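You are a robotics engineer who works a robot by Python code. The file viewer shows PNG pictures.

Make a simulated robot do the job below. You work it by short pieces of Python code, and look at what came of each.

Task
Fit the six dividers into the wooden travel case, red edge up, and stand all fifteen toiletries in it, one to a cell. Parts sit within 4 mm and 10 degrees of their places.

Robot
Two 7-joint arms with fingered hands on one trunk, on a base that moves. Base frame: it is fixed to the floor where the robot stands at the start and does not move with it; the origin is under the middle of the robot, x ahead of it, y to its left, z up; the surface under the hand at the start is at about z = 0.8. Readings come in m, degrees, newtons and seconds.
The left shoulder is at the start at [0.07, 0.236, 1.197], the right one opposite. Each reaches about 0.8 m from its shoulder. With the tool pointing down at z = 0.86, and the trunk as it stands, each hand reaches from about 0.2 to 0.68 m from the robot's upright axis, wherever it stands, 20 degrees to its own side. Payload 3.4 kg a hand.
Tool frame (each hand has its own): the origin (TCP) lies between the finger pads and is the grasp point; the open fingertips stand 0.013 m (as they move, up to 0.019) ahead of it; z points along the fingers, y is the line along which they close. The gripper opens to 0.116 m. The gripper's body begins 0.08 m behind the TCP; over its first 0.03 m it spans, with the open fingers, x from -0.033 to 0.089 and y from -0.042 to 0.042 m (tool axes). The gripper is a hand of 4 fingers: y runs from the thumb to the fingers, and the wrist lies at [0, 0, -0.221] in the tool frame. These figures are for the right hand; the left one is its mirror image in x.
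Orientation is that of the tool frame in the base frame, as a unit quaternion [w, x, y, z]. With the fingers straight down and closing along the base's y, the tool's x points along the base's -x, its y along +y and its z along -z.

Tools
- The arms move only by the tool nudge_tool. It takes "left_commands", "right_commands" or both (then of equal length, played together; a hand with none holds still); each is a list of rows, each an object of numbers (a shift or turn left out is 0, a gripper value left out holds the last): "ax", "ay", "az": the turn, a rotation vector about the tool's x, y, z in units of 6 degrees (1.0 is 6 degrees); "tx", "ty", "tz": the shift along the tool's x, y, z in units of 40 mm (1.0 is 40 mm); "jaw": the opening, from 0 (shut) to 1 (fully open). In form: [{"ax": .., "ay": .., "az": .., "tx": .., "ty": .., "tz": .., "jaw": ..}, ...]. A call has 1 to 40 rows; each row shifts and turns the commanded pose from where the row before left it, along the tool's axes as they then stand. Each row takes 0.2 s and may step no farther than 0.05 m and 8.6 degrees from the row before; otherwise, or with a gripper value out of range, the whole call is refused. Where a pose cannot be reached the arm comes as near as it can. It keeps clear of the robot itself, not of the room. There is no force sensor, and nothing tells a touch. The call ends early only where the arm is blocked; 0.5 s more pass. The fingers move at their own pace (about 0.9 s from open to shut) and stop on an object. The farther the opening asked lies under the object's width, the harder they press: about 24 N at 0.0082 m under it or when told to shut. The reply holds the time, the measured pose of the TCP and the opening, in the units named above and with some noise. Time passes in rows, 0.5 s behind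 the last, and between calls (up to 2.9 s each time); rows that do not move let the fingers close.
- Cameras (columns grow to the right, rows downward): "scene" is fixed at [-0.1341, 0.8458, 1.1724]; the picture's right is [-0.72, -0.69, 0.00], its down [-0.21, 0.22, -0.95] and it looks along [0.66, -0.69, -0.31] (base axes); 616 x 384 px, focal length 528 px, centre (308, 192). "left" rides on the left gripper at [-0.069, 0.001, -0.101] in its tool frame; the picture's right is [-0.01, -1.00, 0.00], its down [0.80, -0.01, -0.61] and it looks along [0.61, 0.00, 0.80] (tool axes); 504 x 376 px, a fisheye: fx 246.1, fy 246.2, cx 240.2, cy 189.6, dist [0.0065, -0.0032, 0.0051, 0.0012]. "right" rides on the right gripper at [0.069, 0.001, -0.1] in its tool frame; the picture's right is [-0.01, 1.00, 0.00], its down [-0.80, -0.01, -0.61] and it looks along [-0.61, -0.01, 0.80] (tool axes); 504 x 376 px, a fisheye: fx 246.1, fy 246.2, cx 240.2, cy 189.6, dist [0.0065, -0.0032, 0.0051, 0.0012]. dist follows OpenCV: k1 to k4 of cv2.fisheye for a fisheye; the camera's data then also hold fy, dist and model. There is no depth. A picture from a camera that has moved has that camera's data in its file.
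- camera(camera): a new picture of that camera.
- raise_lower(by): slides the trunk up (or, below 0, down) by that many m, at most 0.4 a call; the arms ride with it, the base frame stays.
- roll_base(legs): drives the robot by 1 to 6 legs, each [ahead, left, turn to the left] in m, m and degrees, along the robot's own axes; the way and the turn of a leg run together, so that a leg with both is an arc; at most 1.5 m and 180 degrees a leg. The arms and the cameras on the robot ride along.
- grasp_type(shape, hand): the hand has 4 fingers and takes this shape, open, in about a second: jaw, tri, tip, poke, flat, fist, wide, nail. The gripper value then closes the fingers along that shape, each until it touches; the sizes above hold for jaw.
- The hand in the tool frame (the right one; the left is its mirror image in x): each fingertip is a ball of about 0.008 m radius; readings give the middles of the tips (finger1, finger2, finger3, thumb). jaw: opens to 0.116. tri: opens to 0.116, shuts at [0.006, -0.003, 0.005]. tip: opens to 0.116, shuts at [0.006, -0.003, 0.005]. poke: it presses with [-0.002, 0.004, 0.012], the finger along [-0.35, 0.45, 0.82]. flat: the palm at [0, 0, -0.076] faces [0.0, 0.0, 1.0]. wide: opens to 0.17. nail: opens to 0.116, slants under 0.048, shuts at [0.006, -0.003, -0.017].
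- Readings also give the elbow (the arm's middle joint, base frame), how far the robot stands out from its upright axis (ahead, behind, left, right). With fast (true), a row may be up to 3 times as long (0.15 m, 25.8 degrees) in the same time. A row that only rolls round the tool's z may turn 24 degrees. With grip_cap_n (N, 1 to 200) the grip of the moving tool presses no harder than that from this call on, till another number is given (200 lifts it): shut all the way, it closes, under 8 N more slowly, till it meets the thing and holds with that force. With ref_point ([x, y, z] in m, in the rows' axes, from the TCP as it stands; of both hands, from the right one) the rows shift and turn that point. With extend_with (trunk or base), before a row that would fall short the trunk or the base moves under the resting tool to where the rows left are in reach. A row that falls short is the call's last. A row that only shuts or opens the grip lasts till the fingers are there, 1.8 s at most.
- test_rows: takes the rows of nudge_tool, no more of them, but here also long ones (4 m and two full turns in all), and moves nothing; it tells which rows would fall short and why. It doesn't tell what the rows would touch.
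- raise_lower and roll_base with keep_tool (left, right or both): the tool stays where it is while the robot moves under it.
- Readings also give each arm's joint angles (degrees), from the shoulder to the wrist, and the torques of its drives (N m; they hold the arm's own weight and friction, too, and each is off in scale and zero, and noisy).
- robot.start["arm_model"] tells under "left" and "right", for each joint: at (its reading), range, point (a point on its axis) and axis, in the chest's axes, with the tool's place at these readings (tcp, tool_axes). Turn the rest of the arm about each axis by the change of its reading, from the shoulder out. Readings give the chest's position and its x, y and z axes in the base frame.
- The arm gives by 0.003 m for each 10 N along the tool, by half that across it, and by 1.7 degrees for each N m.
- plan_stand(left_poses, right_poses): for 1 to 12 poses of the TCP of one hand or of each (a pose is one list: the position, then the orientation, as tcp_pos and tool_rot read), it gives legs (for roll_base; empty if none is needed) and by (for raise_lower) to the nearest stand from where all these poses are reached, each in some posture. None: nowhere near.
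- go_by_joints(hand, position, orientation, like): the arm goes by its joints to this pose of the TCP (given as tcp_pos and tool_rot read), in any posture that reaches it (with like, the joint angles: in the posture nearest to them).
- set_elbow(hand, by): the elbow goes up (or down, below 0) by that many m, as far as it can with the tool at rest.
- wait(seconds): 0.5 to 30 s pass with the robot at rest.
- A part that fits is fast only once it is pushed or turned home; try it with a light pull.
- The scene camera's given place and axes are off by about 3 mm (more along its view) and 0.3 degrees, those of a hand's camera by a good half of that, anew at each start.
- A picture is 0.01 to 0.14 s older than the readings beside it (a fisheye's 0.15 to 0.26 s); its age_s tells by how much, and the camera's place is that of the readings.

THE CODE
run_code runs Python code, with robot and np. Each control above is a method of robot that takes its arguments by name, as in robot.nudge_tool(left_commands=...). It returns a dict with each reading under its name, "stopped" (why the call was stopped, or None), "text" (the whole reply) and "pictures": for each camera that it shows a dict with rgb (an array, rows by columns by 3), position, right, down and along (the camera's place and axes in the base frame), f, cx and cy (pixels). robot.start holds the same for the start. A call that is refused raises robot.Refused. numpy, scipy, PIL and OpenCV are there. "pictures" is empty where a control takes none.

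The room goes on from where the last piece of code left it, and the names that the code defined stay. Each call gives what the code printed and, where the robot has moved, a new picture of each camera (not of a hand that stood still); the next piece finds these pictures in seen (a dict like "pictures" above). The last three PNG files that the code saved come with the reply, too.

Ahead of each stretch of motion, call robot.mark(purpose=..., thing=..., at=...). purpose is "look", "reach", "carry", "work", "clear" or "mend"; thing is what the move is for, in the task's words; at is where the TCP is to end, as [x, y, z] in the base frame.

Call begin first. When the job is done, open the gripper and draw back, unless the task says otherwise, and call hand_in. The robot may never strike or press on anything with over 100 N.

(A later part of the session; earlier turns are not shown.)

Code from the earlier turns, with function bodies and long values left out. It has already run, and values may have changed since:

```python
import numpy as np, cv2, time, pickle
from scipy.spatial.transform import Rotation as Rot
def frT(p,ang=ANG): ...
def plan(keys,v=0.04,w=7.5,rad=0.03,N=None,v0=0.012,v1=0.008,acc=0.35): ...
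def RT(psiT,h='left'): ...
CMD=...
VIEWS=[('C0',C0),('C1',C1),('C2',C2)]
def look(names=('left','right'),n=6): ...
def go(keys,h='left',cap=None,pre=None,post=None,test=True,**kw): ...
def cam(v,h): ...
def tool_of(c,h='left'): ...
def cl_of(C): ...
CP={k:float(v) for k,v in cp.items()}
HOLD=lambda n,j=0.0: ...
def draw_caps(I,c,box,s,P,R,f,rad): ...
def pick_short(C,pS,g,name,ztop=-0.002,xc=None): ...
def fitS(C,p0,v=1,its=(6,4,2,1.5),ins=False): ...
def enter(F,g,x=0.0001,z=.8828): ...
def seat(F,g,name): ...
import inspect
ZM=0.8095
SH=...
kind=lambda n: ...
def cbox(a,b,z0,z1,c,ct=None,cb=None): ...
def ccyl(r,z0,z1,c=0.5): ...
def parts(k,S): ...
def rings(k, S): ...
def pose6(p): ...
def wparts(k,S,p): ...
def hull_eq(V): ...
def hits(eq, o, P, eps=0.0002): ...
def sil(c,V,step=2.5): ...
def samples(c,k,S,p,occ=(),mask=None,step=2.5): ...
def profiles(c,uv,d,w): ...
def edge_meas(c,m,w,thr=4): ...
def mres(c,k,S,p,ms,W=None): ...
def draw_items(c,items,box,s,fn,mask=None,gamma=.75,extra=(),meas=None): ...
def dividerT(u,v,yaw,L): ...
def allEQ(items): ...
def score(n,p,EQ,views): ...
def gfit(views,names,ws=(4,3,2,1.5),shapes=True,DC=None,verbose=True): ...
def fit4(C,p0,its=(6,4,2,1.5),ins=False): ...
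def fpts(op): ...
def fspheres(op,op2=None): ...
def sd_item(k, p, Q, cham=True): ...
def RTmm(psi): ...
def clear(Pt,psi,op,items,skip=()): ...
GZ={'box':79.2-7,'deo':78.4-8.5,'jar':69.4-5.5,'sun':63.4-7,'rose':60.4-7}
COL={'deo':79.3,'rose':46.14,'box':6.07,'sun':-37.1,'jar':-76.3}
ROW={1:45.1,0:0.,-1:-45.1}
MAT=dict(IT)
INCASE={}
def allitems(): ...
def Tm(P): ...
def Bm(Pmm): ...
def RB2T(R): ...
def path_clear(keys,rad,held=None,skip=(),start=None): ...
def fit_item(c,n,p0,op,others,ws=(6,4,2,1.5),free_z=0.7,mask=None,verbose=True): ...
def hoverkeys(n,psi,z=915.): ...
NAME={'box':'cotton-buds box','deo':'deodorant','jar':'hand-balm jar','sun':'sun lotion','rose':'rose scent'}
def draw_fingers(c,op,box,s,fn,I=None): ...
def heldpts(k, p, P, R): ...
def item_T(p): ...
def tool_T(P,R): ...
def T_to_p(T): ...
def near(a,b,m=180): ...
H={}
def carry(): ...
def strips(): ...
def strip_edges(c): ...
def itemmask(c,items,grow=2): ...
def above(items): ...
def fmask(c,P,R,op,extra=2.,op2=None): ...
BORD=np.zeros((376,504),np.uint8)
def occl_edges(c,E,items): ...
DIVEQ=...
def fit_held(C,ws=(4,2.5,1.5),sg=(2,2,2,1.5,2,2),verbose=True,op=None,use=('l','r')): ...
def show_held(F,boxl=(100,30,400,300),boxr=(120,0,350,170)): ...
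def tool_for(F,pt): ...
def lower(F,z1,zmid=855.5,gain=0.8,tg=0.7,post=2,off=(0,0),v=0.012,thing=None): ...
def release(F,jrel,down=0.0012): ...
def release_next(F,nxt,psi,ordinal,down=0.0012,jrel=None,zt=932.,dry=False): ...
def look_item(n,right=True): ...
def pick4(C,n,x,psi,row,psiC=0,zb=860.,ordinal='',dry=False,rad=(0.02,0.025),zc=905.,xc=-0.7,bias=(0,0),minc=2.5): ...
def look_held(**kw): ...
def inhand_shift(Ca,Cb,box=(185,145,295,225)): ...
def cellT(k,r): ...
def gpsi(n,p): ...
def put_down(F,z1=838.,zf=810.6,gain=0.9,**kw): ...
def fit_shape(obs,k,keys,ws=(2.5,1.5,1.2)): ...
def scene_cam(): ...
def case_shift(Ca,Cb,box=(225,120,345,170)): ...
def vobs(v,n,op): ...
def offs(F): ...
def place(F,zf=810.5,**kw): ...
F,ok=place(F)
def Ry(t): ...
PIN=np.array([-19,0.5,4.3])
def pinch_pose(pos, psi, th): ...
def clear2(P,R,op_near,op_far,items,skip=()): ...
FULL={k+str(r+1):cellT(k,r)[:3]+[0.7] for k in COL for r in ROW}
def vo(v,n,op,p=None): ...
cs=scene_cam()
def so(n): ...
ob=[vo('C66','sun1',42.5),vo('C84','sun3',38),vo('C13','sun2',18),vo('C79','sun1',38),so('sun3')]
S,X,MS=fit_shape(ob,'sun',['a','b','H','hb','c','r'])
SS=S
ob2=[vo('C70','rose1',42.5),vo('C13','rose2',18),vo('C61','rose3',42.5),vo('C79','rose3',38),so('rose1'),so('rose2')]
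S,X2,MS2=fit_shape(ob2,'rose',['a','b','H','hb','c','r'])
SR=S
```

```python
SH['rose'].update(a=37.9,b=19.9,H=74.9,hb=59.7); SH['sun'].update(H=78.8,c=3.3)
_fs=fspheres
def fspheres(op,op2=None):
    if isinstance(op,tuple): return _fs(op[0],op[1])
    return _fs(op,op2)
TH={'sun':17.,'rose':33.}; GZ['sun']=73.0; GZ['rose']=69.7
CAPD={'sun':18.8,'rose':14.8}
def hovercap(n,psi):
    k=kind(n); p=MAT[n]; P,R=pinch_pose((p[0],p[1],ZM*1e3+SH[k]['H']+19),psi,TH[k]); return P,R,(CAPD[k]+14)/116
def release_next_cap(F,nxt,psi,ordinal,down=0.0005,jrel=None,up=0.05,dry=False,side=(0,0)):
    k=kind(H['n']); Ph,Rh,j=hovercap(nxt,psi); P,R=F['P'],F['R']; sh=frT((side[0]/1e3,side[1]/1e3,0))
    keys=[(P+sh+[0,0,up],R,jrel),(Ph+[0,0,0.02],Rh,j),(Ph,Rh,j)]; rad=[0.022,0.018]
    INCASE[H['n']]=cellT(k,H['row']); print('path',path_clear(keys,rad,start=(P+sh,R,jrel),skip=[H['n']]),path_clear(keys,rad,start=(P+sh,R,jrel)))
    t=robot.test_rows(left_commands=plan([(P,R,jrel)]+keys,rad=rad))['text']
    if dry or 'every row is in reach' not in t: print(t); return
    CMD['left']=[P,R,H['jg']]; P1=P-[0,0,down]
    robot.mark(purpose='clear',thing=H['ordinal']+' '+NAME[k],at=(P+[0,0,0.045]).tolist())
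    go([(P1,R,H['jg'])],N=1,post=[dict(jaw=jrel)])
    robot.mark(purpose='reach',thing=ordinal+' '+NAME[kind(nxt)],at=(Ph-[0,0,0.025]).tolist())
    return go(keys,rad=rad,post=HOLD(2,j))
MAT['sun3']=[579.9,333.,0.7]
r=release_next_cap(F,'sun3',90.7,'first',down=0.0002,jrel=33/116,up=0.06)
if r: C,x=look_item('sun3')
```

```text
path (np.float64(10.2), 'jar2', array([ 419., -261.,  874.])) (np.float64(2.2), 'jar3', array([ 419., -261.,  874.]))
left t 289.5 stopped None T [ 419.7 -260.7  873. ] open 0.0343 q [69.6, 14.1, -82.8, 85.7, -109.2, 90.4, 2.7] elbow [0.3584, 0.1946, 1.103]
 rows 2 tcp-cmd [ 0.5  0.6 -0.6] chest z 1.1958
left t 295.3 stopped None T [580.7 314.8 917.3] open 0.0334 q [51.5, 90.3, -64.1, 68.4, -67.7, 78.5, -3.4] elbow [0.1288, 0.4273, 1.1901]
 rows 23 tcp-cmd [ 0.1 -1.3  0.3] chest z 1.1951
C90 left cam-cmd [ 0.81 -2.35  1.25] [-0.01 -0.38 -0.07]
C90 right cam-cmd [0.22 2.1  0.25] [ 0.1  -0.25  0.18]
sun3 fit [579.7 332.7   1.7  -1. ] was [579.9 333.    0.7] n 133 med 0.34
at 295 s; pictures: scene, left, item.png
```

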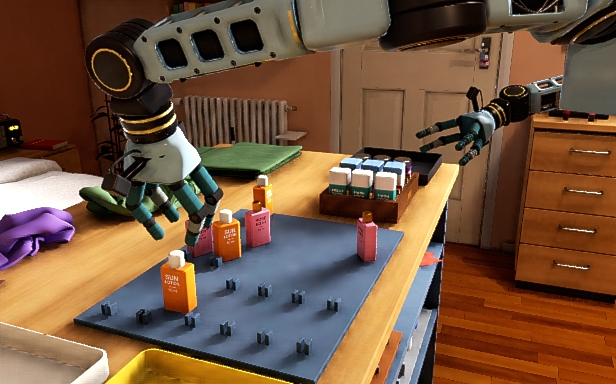

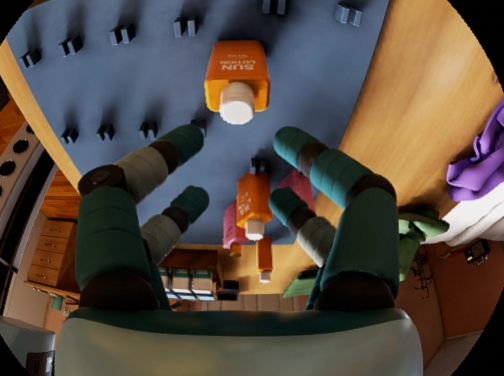

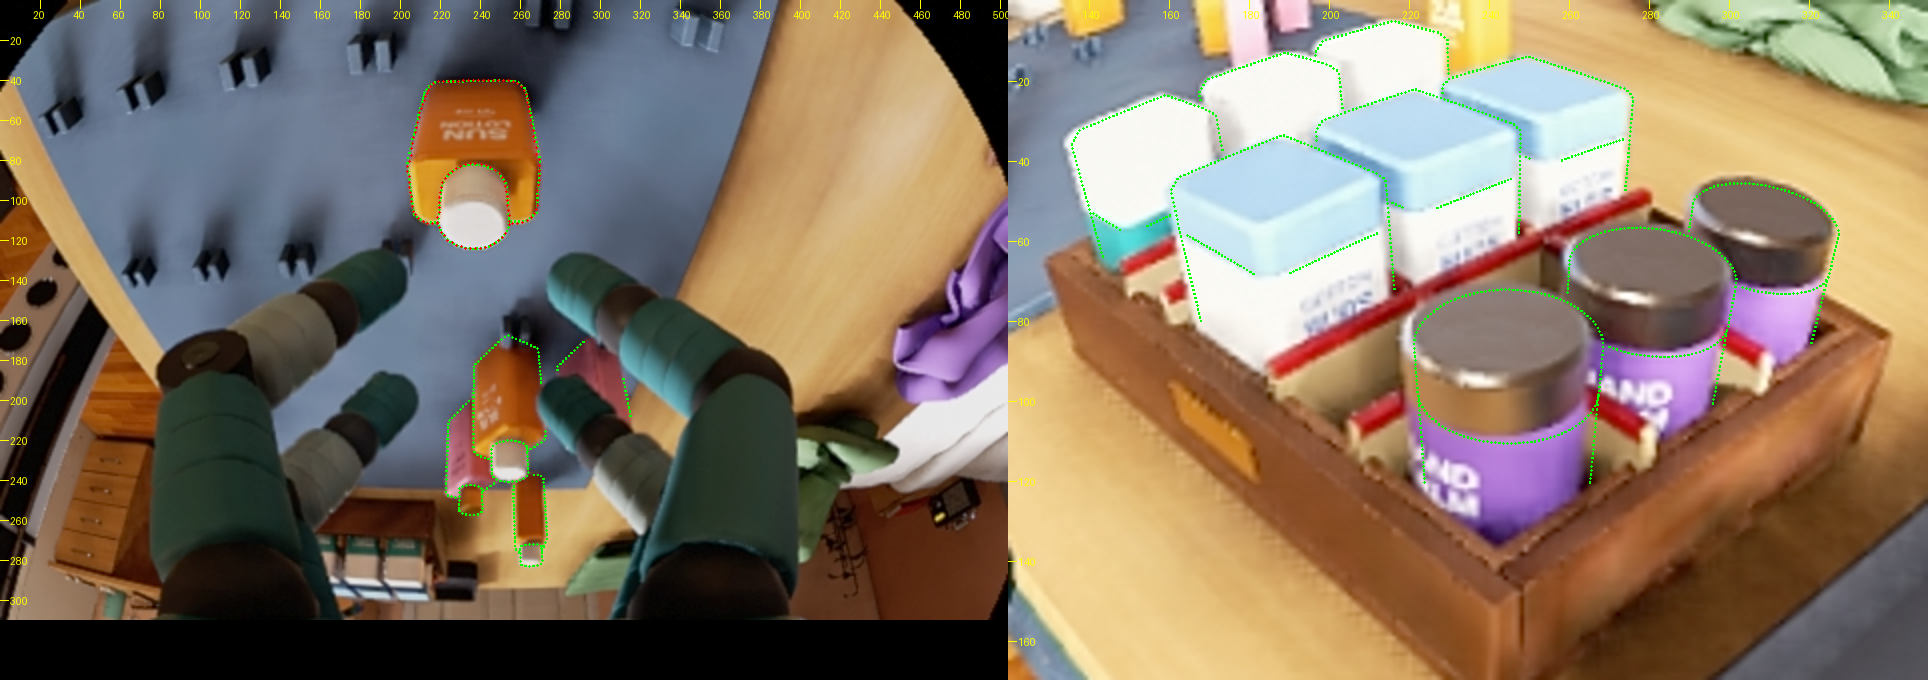

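```python
PIN=np.array([-19.7,0.5,4.3])
def cap_descend(C,n,x,psi):
    k=kind(n); Pa,Ra=tool_of(cl_of(C)); j=CMD['left'][2]; psi=near(x[2]+90,psi)
    Pg,Rg=pinch_pose((x[0],x[1],ZM*1e3+np.clip(x[3],-1.2,1.2)+GZ[k]),psi,TH[k]); MAT[n]=list(x[:3])
    k1=[(Pg+[0,0,0.013],Rg,j),(Pg,Rg,j)]; a=path_clear(k1,0.006,skip=[n],start=(Pa,Ra,j)); print('descent',a,psi); assert a[0]>3
    CMD['left']=[Pa,Ra,j]
    return go(k1,v=0.009,v0=0.006,v1=0.003,rad=0.006,post=HOLD(2,j))
def cap_check(n,op=None):
    C=look(('left',)); c=cl_of(C); P,R=tool_of(c); op=op or CMD['left'][2]*116; m=fmask(c,P,R,op,1.)|BORD
    x,ms=fit_item(c,n,MAT[n],0,MAT,mask=m,ws=(4,2.5,1.5),free_z=1.0)
    e=Bm((x[0],x[1],ZM*1e3+x[3]+GZ[kind(n)]))-(P+R@PIN/1e3); Rl=R@Ry(-TH[kind(n)]); print('cap - pinch (x,y,down) mm',(Rl.T@e*1e3).round(1))
    I=draw_items(c,{n:x},(150,20,330,200),5,'a.png',mask=m,meas=ms); draw_fingers(c,op if not isinstance(op,tuple) else op[1],(150,20,330,200),5,'a.png',I)
    return C,x,e
r=cap_descend(C,'sun3',x,90)
C,x,e=cap_check('sun3')
cs=scene_cam(); draw_items(cs,{'sun3':MAT['sun3']},(130,200,240,320),7,'b.png')
```

```text
descent (np.float64(90.4), 'sun2', array([581., 315., 891.])) 91.68533351363273
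left t 296.8 stopped None T [581.  318.1 891.5] open 0.0334 q [49.2, 88.4, -65.7, 65.7, -66.2, 75.4, -4.5] elbow [0.1333, 0.4286, 1.1827]
 rows 7 tcp-cmd [0.2 3.  0.1] chest z 1.1951
C91 left cam-cmd [0.25 2.29 0.67] [-0.34  0.33  0.1 ]
sun3 fit [579.4 333.6   1.5  -1.5] was [579.7 332.7   1.7] n 144 med 0.47
cap - pinch (x,y,down) mm [1.3 0.6 1.1]
at 297 s; pictures: scene, left, a.png, b.png
```

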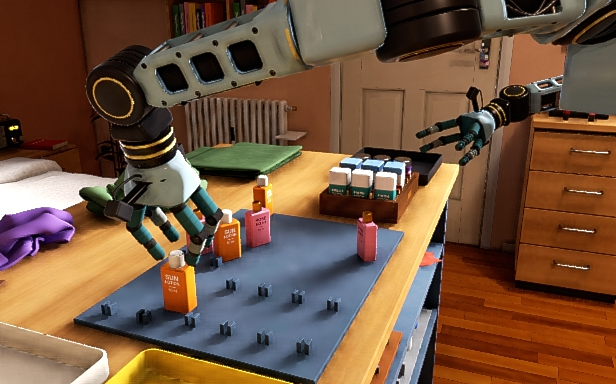

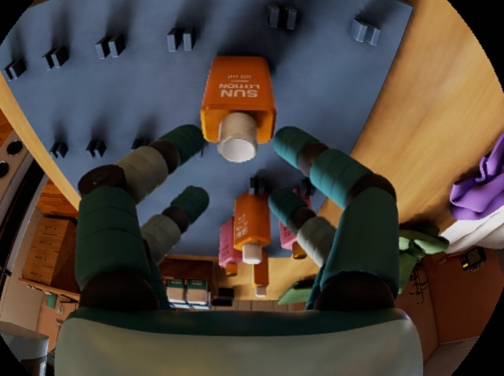

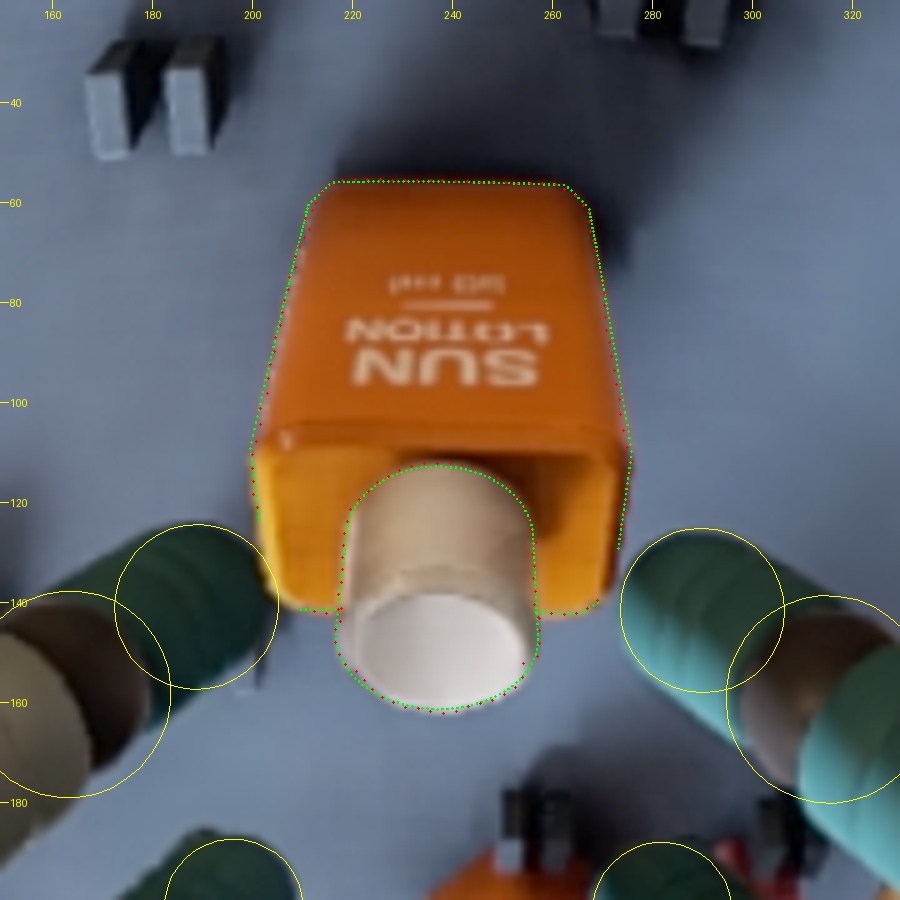

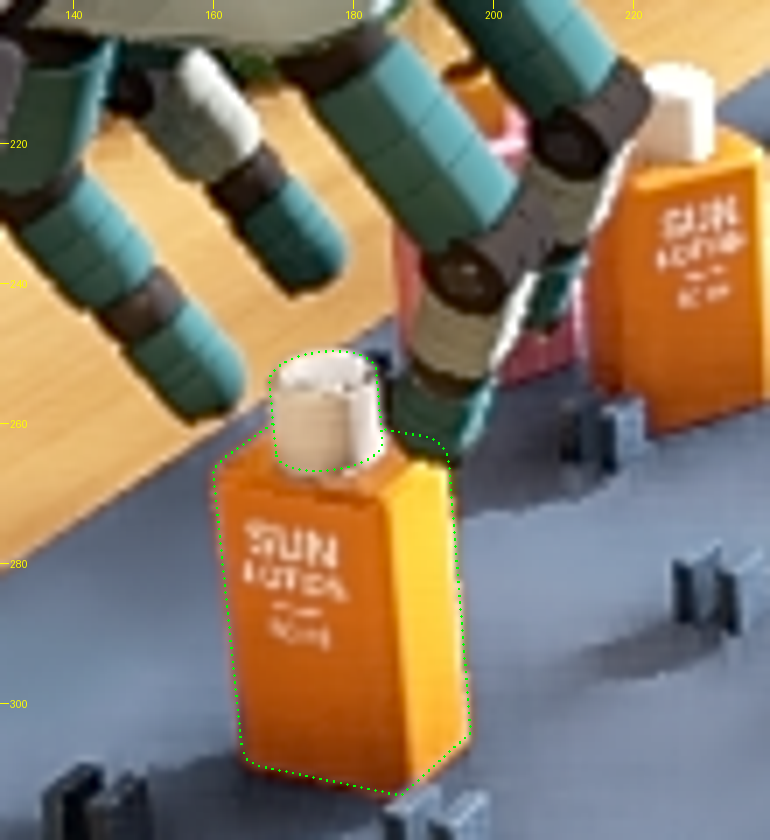

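```python
def cap_close(C,e,gain=0.8):
    P,R=tool_of(cl_of(C)); j=CMD['left'][2]; CMD['left']=[P,R,j]
    r=go([(P+e*gain,R,j)],N=1,post=[dict(jaw=0.0)]); print(r['left_fingertips']); return r
r=cap_close(C,e)
C,x,e=cap_check('sun3',op=(0,15.5))
cs=scene_cam(); draw_items(cs,{'sun3':MAT['sun3']},(130,200,240,320),7,'b.png')
```

```text
left t 298.5 stopped None T [579.6 317.2 890.8] open 0.008 q [49.0, 88.5, -65.8, 66.1, -66.1, 75.1, -4.3] elbow [0.1354, 0.4253, 1.1837]
 rows 2 tcp-cmd [-0.9  0.8 -0.4] chest z 1.1951
[[-0.0187, 0.0164, 0.0043], [0.0189, 0.0067, 0.006], [0.0195, -0.0082, 0.0055], [-0.0182, -0.0173, 0.0045]]
C92 left cam-cmd [ 0.14 -0.99 -1.51] [ 0.1  -0.05  0.11]
sun3 fit [579.6 333.4   1.8  -2.5] was [579.7 332.7   1.7] n 108 med 0.46
cap - pinch (x,y,down) mm [-0.5 -0.  -0.3]
at 298 s; pictures: scene, left, a.png, b.png
```

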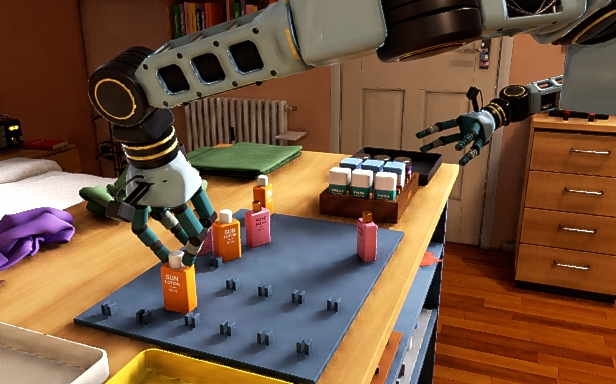

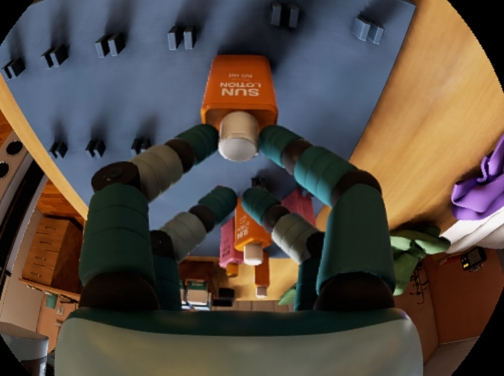

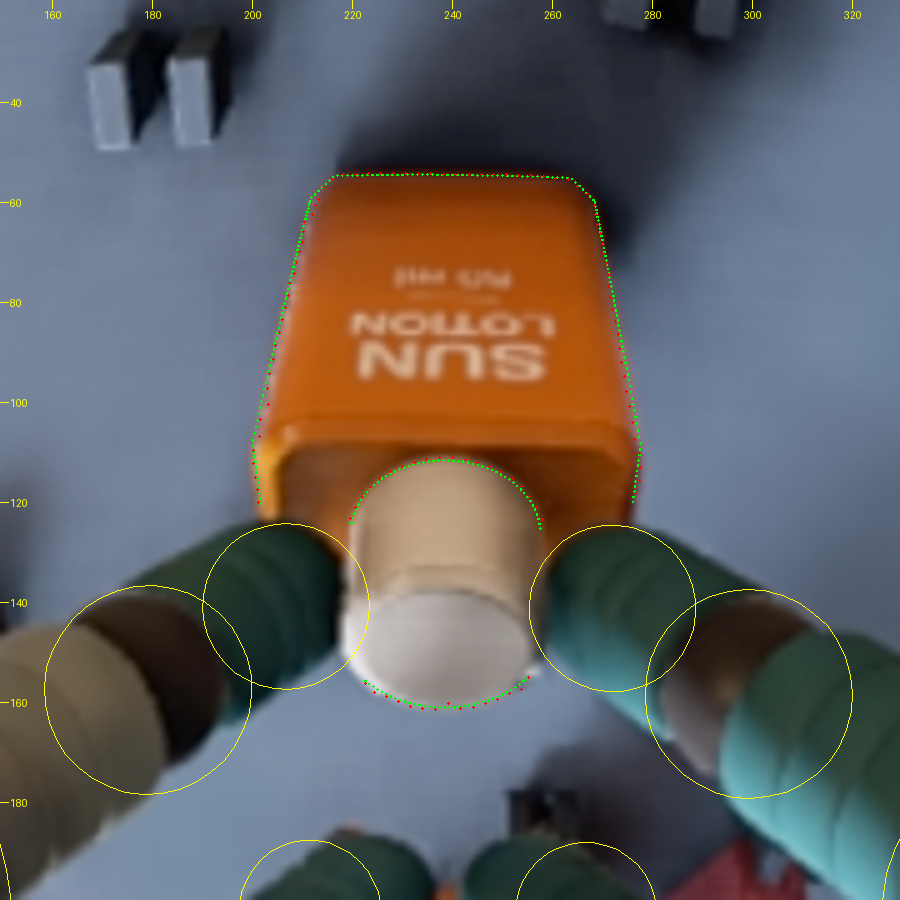

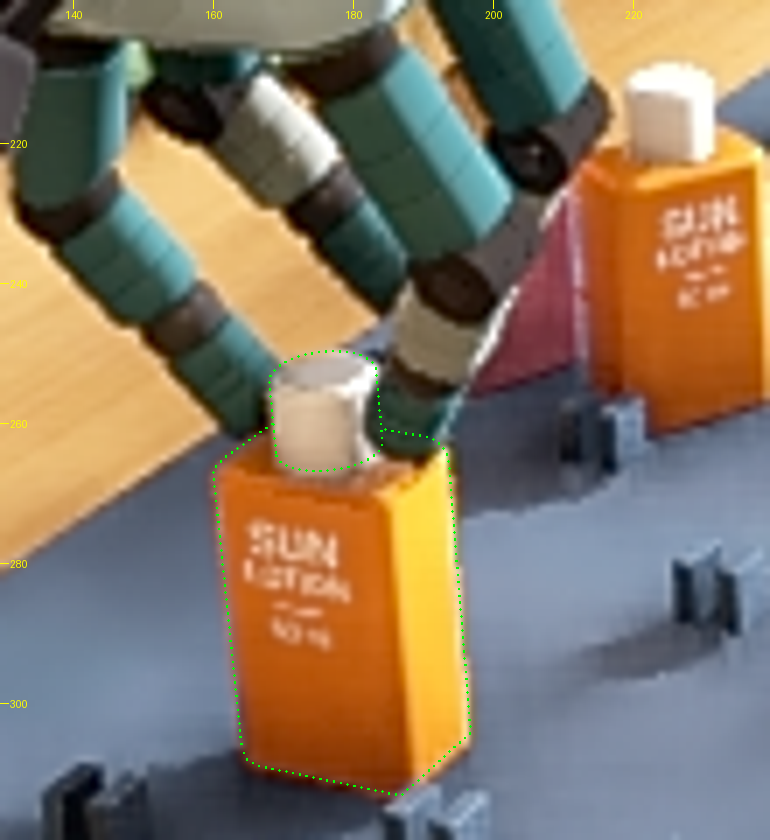

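```python
def cap_hold(C,n,x,row,ordinal):
    k=kind(n); P,R=tool_of(cl_of(C)); H.clear()
    H.update(n=n,G=np.linalg.inv(tool_T(P,R))@item_T(x),row=row,jg=0.0,op=(0,CAPD[k]-2),ordinal=ordinal,Pg=P,Rg=R,x=x); CMD['left']=[P,R,0.0]
    ce=cellT(k,row); T=item_T([ce[0],ce[1],ce[2]+near(x[2],0)*0,1.0])
    robot.mark(purpose='carry',thing=ordinal+' '+NAME[k],at=pinch_pose((ce[0],ce[1],ZM*1e3+1+GZ[k]),90+CP['yaw'],TH[k])[0].tolist()); MAT.pop(n)
cap_hold(C,'sun3',x,0,'first')
r=go([(H['Pg']+[0,0,0.02],H['Rg'],0)],N=3,pre=HOLD(1),post=HOLD(1),v0=.005,v=.02,v1=.02); print(r['left_fingertips'])
C=look(('left',)); c=cl_of(C); P,R=tool_of(c); p=T_to_p(tool_T(P,R)@H['G']); print(p.round(1))
draw_items(c,{'sun3':p},(150,20,330,240),4,'a.png')
cs=scene_cam(); draw_items(cs,{'sun3':p},(130,200,240,320),7,'b.png')
```

```text
left t 300.2 stopped None T [579.4 316.3 909.5] open 0.0106 q [50.3, 89.8, -64.2, 67.7, -67.1, 77.5, -2.8] elbow [0.1313, 0.4276, 1.1867]
 rows 5 tcp-cmd [-1.3  0.9 -0.2] chest z 1.1951
[[-0.0191, 0.0141, 0.0037], [0.0193, 0.0035, 0.0029], [0.0193, -0.0057, 0.0031], [-0.0176, -0.0141, 0.004]]
C93 left cam-cmd [-0.59 -0.38  0.34] [-0.08 -0.02 -0.11]
[579.1 332.9   1.7  17.8  -0.1  -0. ]
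at 300 s; pictures: scene, left, a.png, b.png
```

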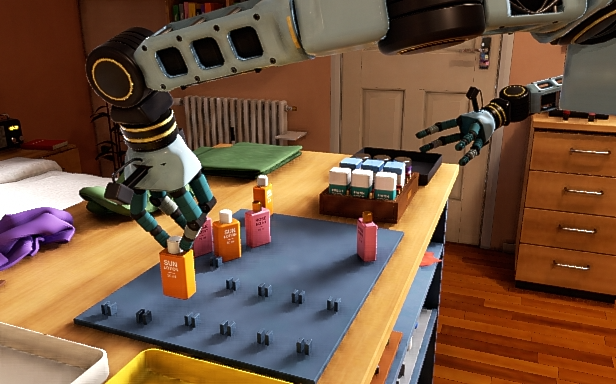

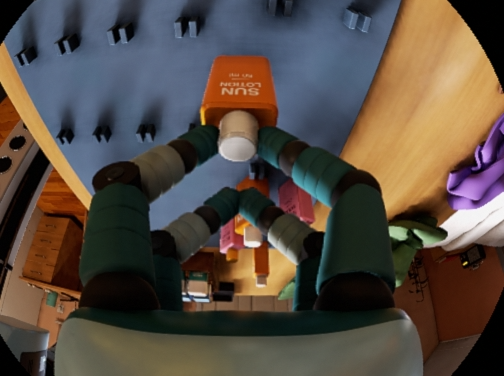

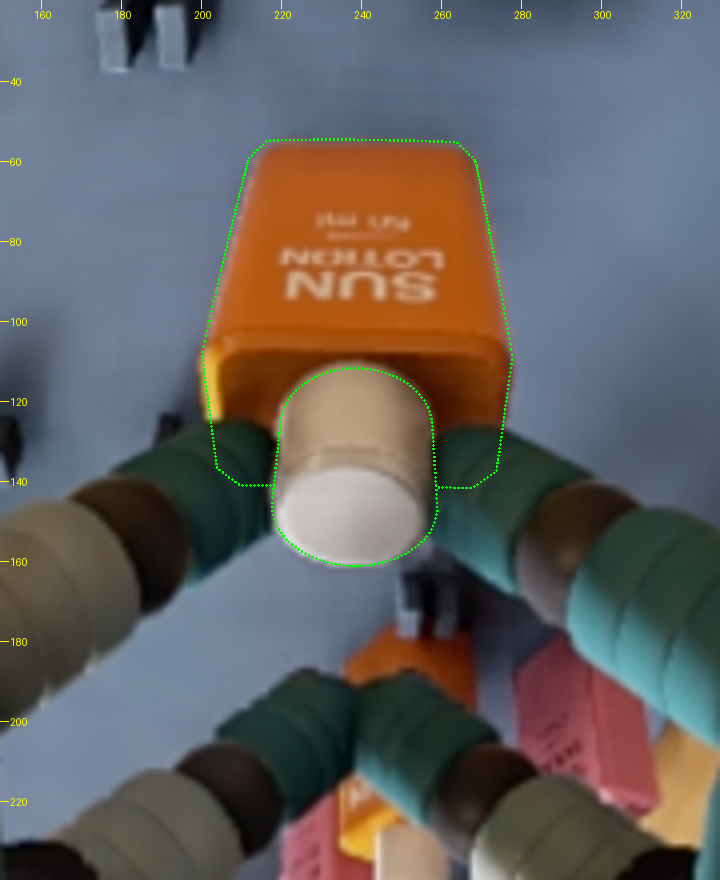

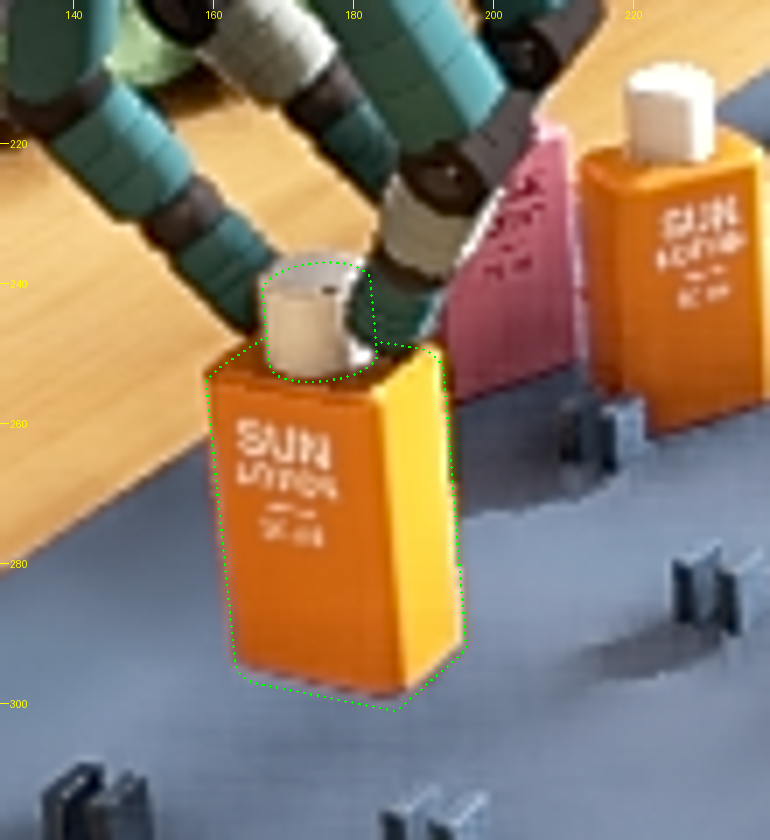

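```python
def cap_carry(zc=908.,zh=894.,pre=None,bias=(0,0),psiC=90,dry=False):
    n=H['n']; k=kind(n); ce=cellT(k,H['row']); P0,R0=CMD['left'][:2]; best=None
    for a in (0,180):
        T=item_T([ce[0]+bias[0],ce[1]+bias[1],ce[2]+a,zh-ZM*1e3])@np.linalg.inv(H['G']); d=-RB2T(T[:3,:3])[:,0]; ps=np.degrees(np.arctan2(d[1],d[0]))
        if abs(ps-psiC)<30: Pt,Rt=T[:3,3],T[:3,:3]
    dz=(zc-ZM*1e3)/1e3; k2=[(H['Pg']+[0,0,dz],H['Rg'],0.),(Pt+[0,0,(zc-zh)/1e3],Rt,0.),(Pt,Rt,0.)]; rad=[0.02,0.014]
    c_=path_clear(k2,rad,held=(heldpts(k,H['x'],H['Pg'],H['Rg']),H['op']),skip=[n]); print('carry',c_)
    if dry or c_[0]<3: return
    return go(k2,rad=rad,pre=pre,post=HOLD(2,0.))
r=cap_carry()
F=look_held(sg=(1.5,1.5,2,2,1.5,2))
cs=scene_cam(); I=draw_items(cs,{**INCASE,H['n']:F['p']},(310,100,430,200),9,'s.png',extra=DIVEQ)
```

```text
carry (np.float64(12.7), 'box3', array([ 467., -240.,  977.]))
left t 305.8 stopped None T [ 467.5 -238.8  974.2] open 0.0104 q [72.2, 30.7, -70.2, 99.2, -102.6, 85.4, 86.9] elbow [0.3419, 0.2692, 1.129]
 rows 22 tcp-cmd [ 0.7  1.  -2.5] chest z 1.1947
C94 left cam-cmd [ 0.52  0.61 -1.  ] [ 0.23 -0.07 -0.28]
C94 right cam-cmd [-1.5   0.1   0.15] [ 0.16 -0.31  0.09]
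dl [ 1.7 -1.4  1.8  2.7 -1.6 -2.2] dr [ 1.3 -0.3 -0.5 -1.9  0.6 -0.6] slip [-0.1  1.9  0.7 -1.1 -1.3 -0.3] n {'l': (129, 105), 'r': (143, 43)} med 0.34
sun3 foot-cell u 3.5 v 1.2, foot z 891.4, yaw -0.6, tilt -0.7 -1.3 torq [17.65, -0.46, 4.31, 1.59] open 0.0104
at 306 s; pictures: scene, left, held.png, s.png
```

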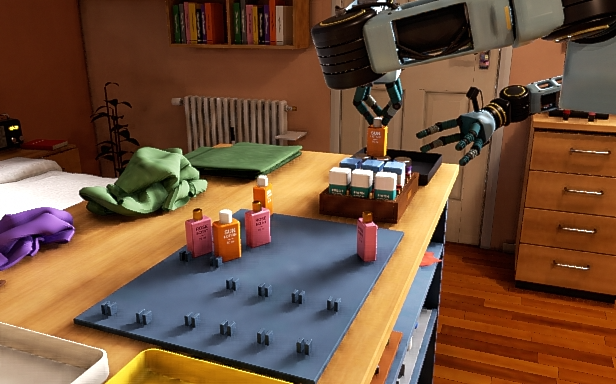

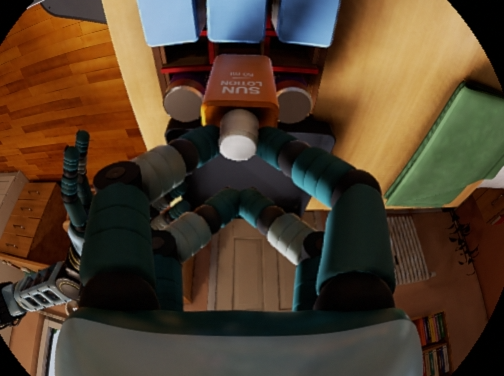

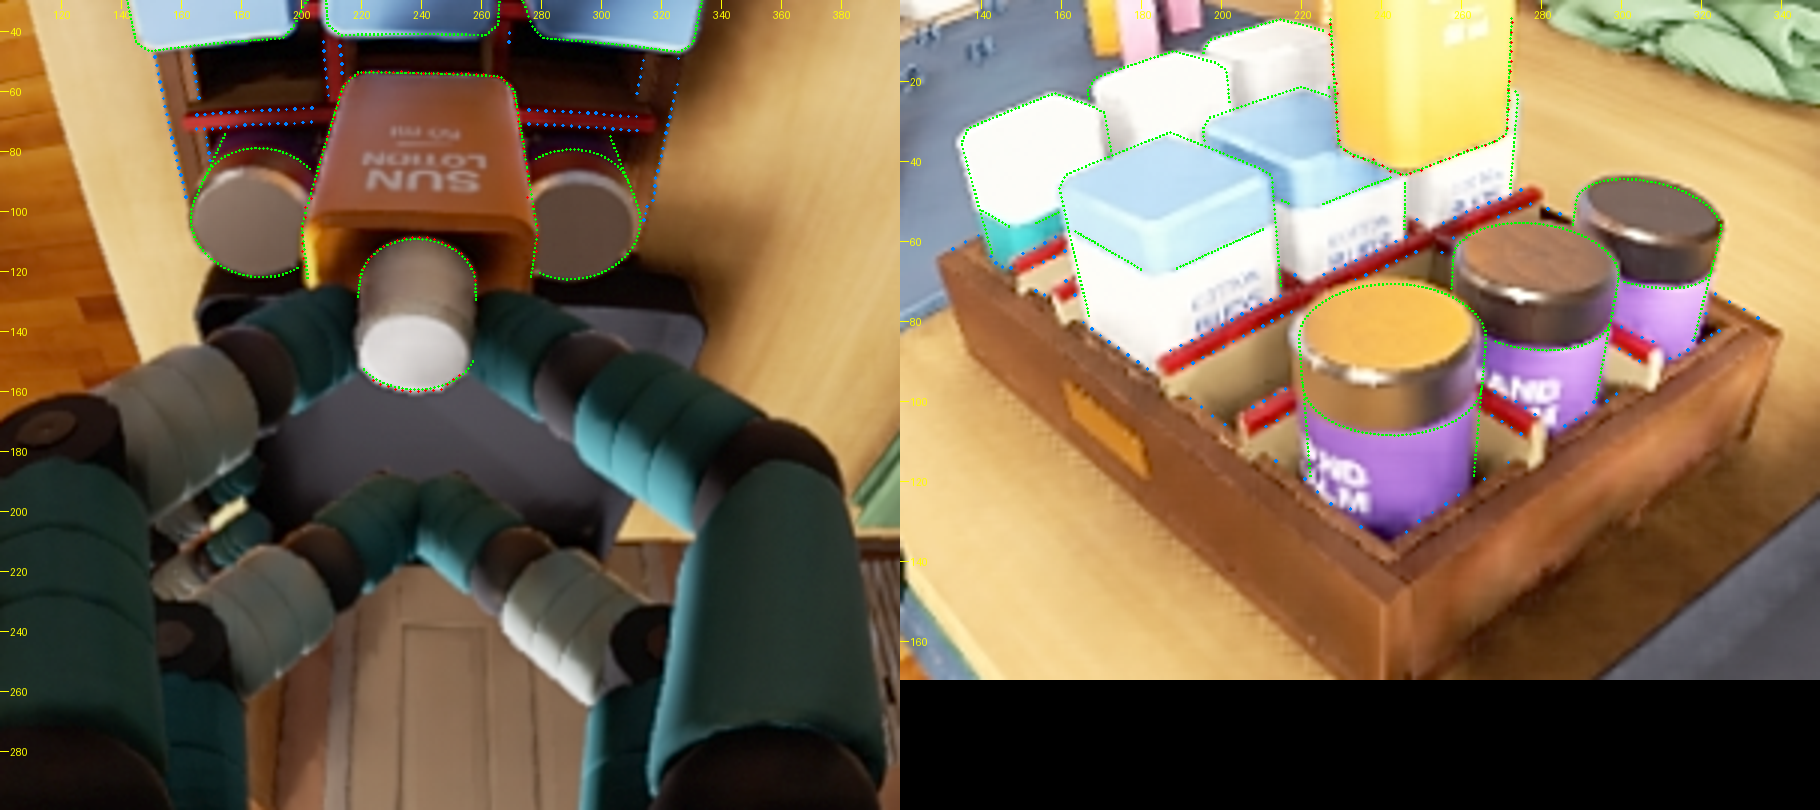

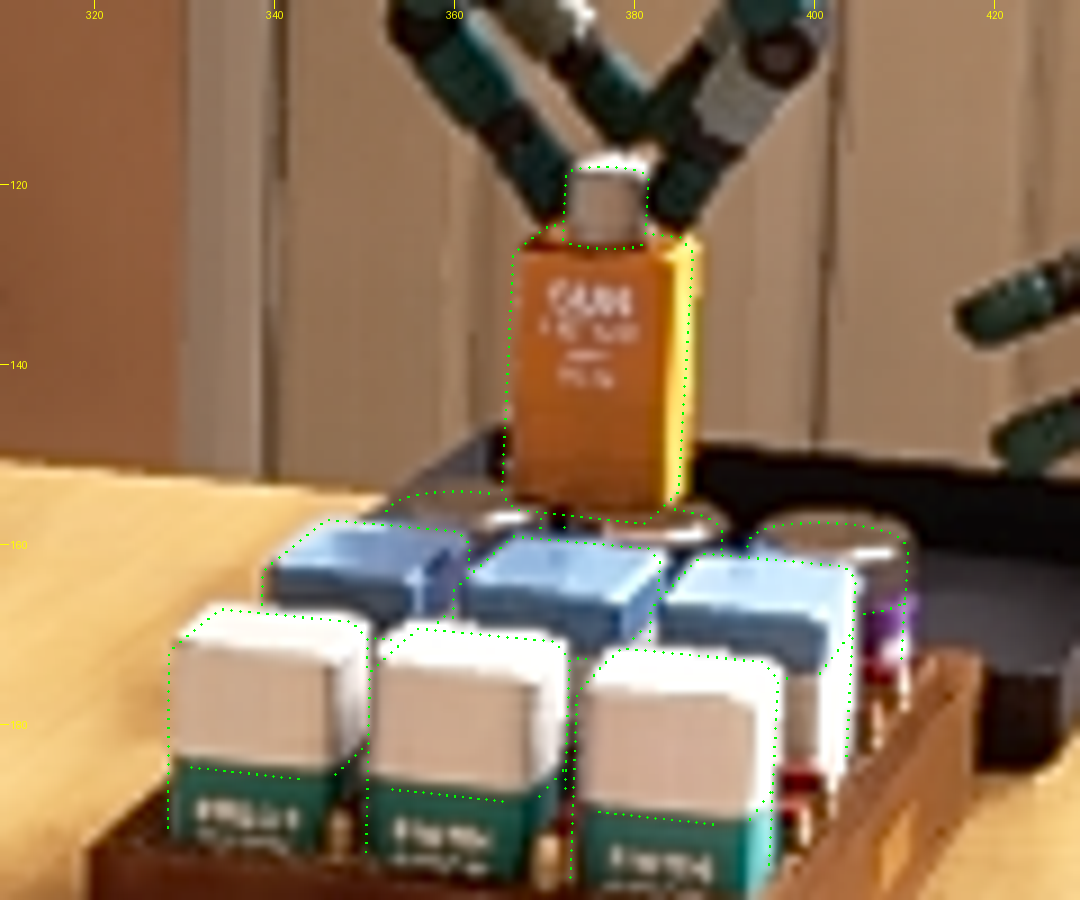

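```python
r=lower(F,858.,zmid=884.,gain=0.9,post=2); H['G']=F['G']
F=look_held(sg=(1,1,1.5,1,.7,1))
```

```text
left t 307.5 stopped None T [ 461.7 -240.5  939.8] open 0.0103 q [69.0, 30.4, -72.4, 98.5, -105.2, 82.3, 87.1] elbow [0.337, 0.2685, 1.1148]
 rows 8 tcp-cmd [-5.3  1.   0.1] chest z 1.1947
C95 left cam-cmd [-3.49  1.25  0.93] [-0.33 -0.22  0.04]
C95 right cam-cmd [-1.49  0.1   0.25] [ 0.16 -0.31  0.09]
dl [ 0.8  0.9  1.7  1.6 -1.7  0.3] dr [ 1.3 -0.1 -0.6 -2.1  0.9 -0.3] slip [ 0.4 -0.  -0.1 -0.3  1.5 -0.7] n {'l': (99, 79), 'r': (119, 50)} med 0.35
sun3 foot-cell u -3.7 v -1.2, foot z 858.3, yaw -0.9, tilt -0.8 0.9 torq [16.99, -0.2, 4.16, 2.14] open 0.0103
at 308 s; pictures: scene, left, held.png
```

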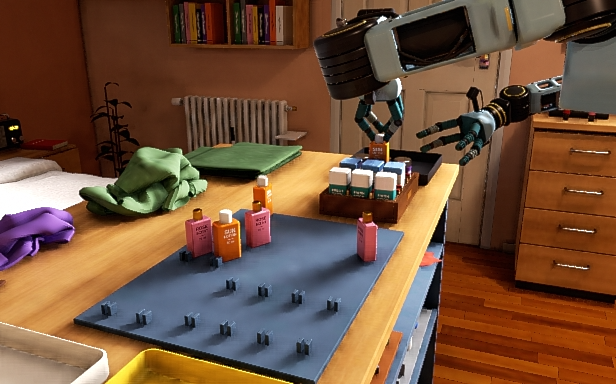

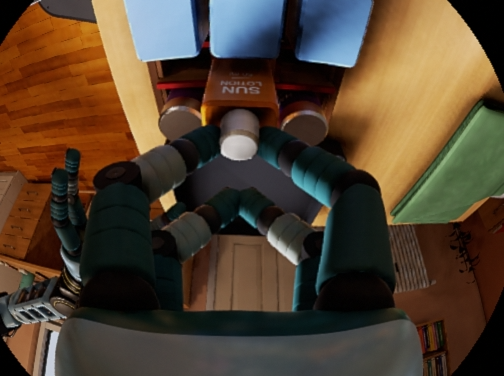

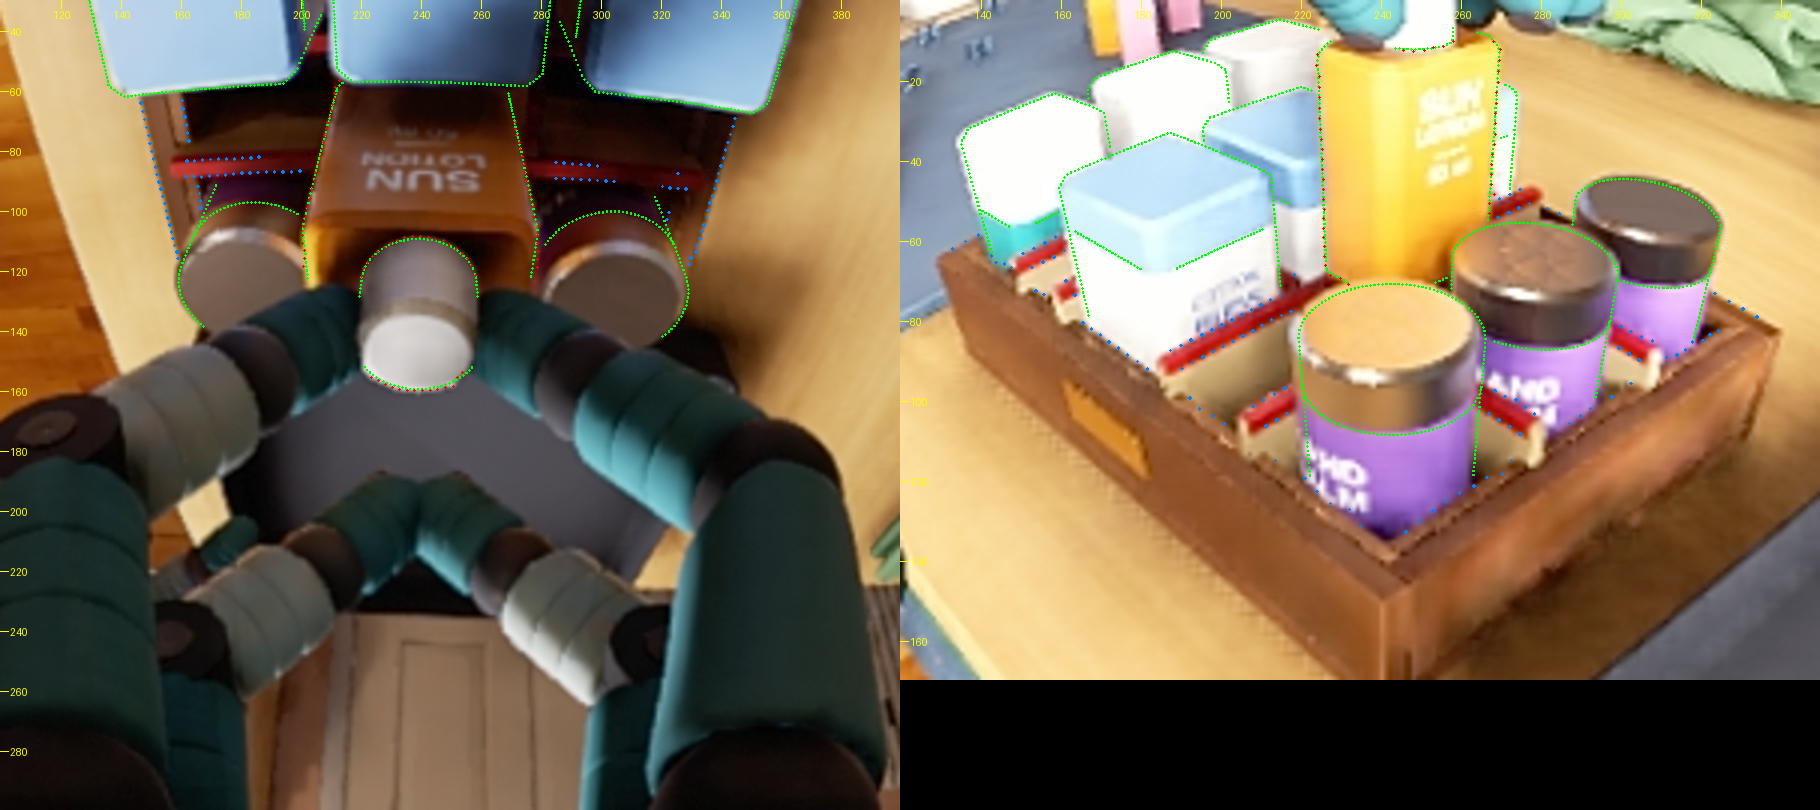

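```python
src=inspect.getsource(fit_held).replace("WT[h]/.7 for","WT[h]/.7*iw for").replace("use=('l','r')):","use=('l','r'),iw=1.0):")
exec(src)
G0=np.linalg.inv(tool_T(H['Pg'],H['Rg']))@item_T(H['x']); V=dict(VIEWS)
for v in ('C94','C95'):
    for iw in (0.15,0.4):
        H['G']=G0; F=fit_held(V[v],sg=(1,1,1.5,1,.4,1),iw=iw)
show_held(F)
```

```text
dl [ 1.4 -1.5  0.7  0.4 -0.4 -1.4] dr [ 1.5 -0.2 -0.5 -1.5  0.   0.1] slip [ 0.4  0.6 -0.4 -0.3 -0.3 -0. ] n {'l': (133, 108), 'r': (141, 43)} med 0.2
sun3 foot-cell u 2.7 v 1.5, foot z 891.1, yaw -0.3, tilt -0.1 -0.3 torq [16.99, -0.2, 4.16, 2.14] open 0.0103
dl [ 1.5 -1.5  1.   1.1 -1.  -1.9] dr [ 1.4 -0.2 -0.5 -1.7  0.3 -0.2] slip [ 0.1  1.3  0.1 -0.8 -1.1 -0. ] n {'l': (133, 106), 'r': (141, 43)} med 0.24
sun3 foot-cell u 3.4 v 1.4, foot z 891.3, yaw -0.3, tilt -0.5 -1.0 torq [16.99, -0.2, 4.16, 2.14] open 0.0103
dl [ 0.5  1.2  0.1  0.1 -0.6  0.9] dr [ 1.6 -0.  -0.4 -1.6 -0.1  0.5] slip [ 0.3  0.4 -0.7 -0.3 -0.   0. ] n {'l': (100, 75), 'r': (118, 54)} med 0.15
sun3 foot-cell u -3.6 v -0.2, foot z 858.2, yaw 0.3, tilt 0.3 0.7 torq [16.99, -0.2, 4.16, 2.14] open 0.0103
dl [ 0.7  1.1  0.6  0.5 -1.2  0.6] dr [ 1.5 -0.  -0.5 -1.7  0.2  0.1] slip [ 0.3  1.  -0.3 -0.8 -0.  -0. ] n {'l': (100, 77), 'r': (118, 51)} med 0.22
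sun3 foot-cell u -3.5 v -0.7, foot z 858.3, yaw 0.2, tilt -0.3 0.7 torq [16.99, -0.2, 4.16, 2.14] open 0.0103
at 308 s; pictures: held.png
```

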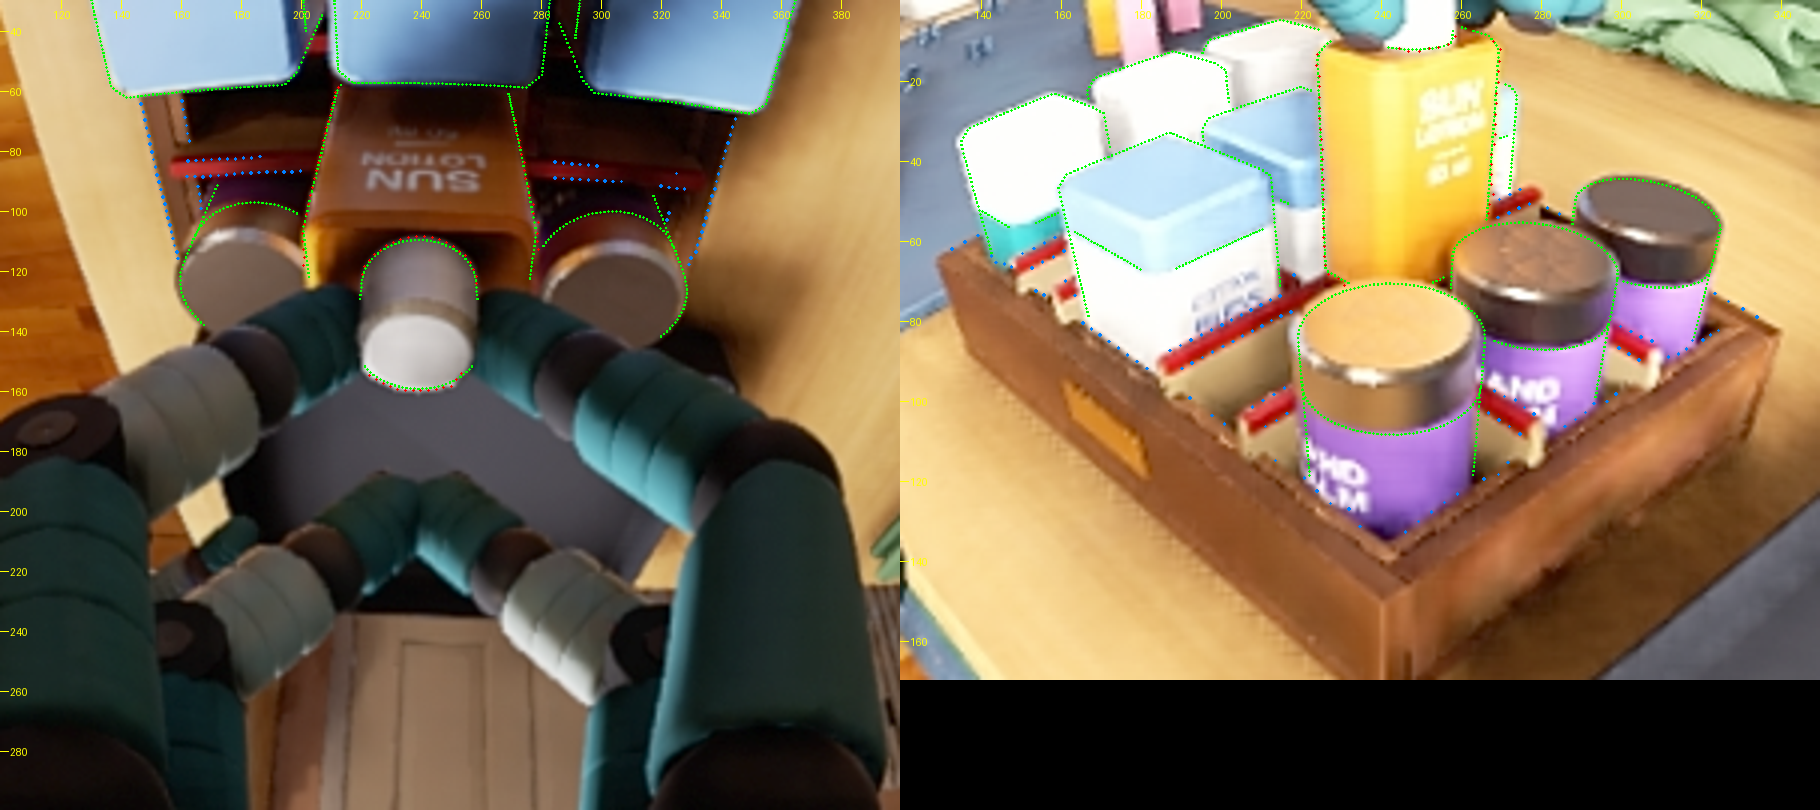

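```python
SGC=(1,1,1.5,1,.4,1)
def look_cap(**kw):
    H['G']=H.get('G0',H['G']); return look_held(sg=SGC,iw=0.3,**kw)
H['G0']=G0
r=lower(F,857.5,zmid=857.5,gain=0.8,tg=0.5,post=2)
F=look_cap()
```

```text
left t 308.3 stopped None T [ 463.9 -239.5  938.7] open 0.0103 q [69.1, 30.4, -72.6, 98.4, -105.7, 82.3, 87.1] elbow [0.337, 0.2685, 1.1148]
 rows 3 tcp-cmd [-2.5  1.4 -1.6] chest z 1.1947
C96 left cam-cmd [-0.84  1.21 -1.51] [ 0.02 -0.08  0.15]
C96 right cam-cmd [-1.5   0.1   0.25] [ 0.16 -0.31  0.09]
dl [ 0.5  0.   0.2  0.6 -1.7 -0.6] dr [ 1.5 -0.  -0.5 -1.5  0.3  0. ] slip [ 0.3  1.  -0.3 -0.7 -0.   0. ] n {'l': (107, 77), 'r': (118, 49)} med 0.23
sun3 foot-cell u -1.3 v 1.2, foot z 855.8, yaw 0.2, tilt 0.1 0.4 torq [18.25, -1.24, 4.27, 1.63] open 0.0103
at 308 s; pictures: scene, held.png
```

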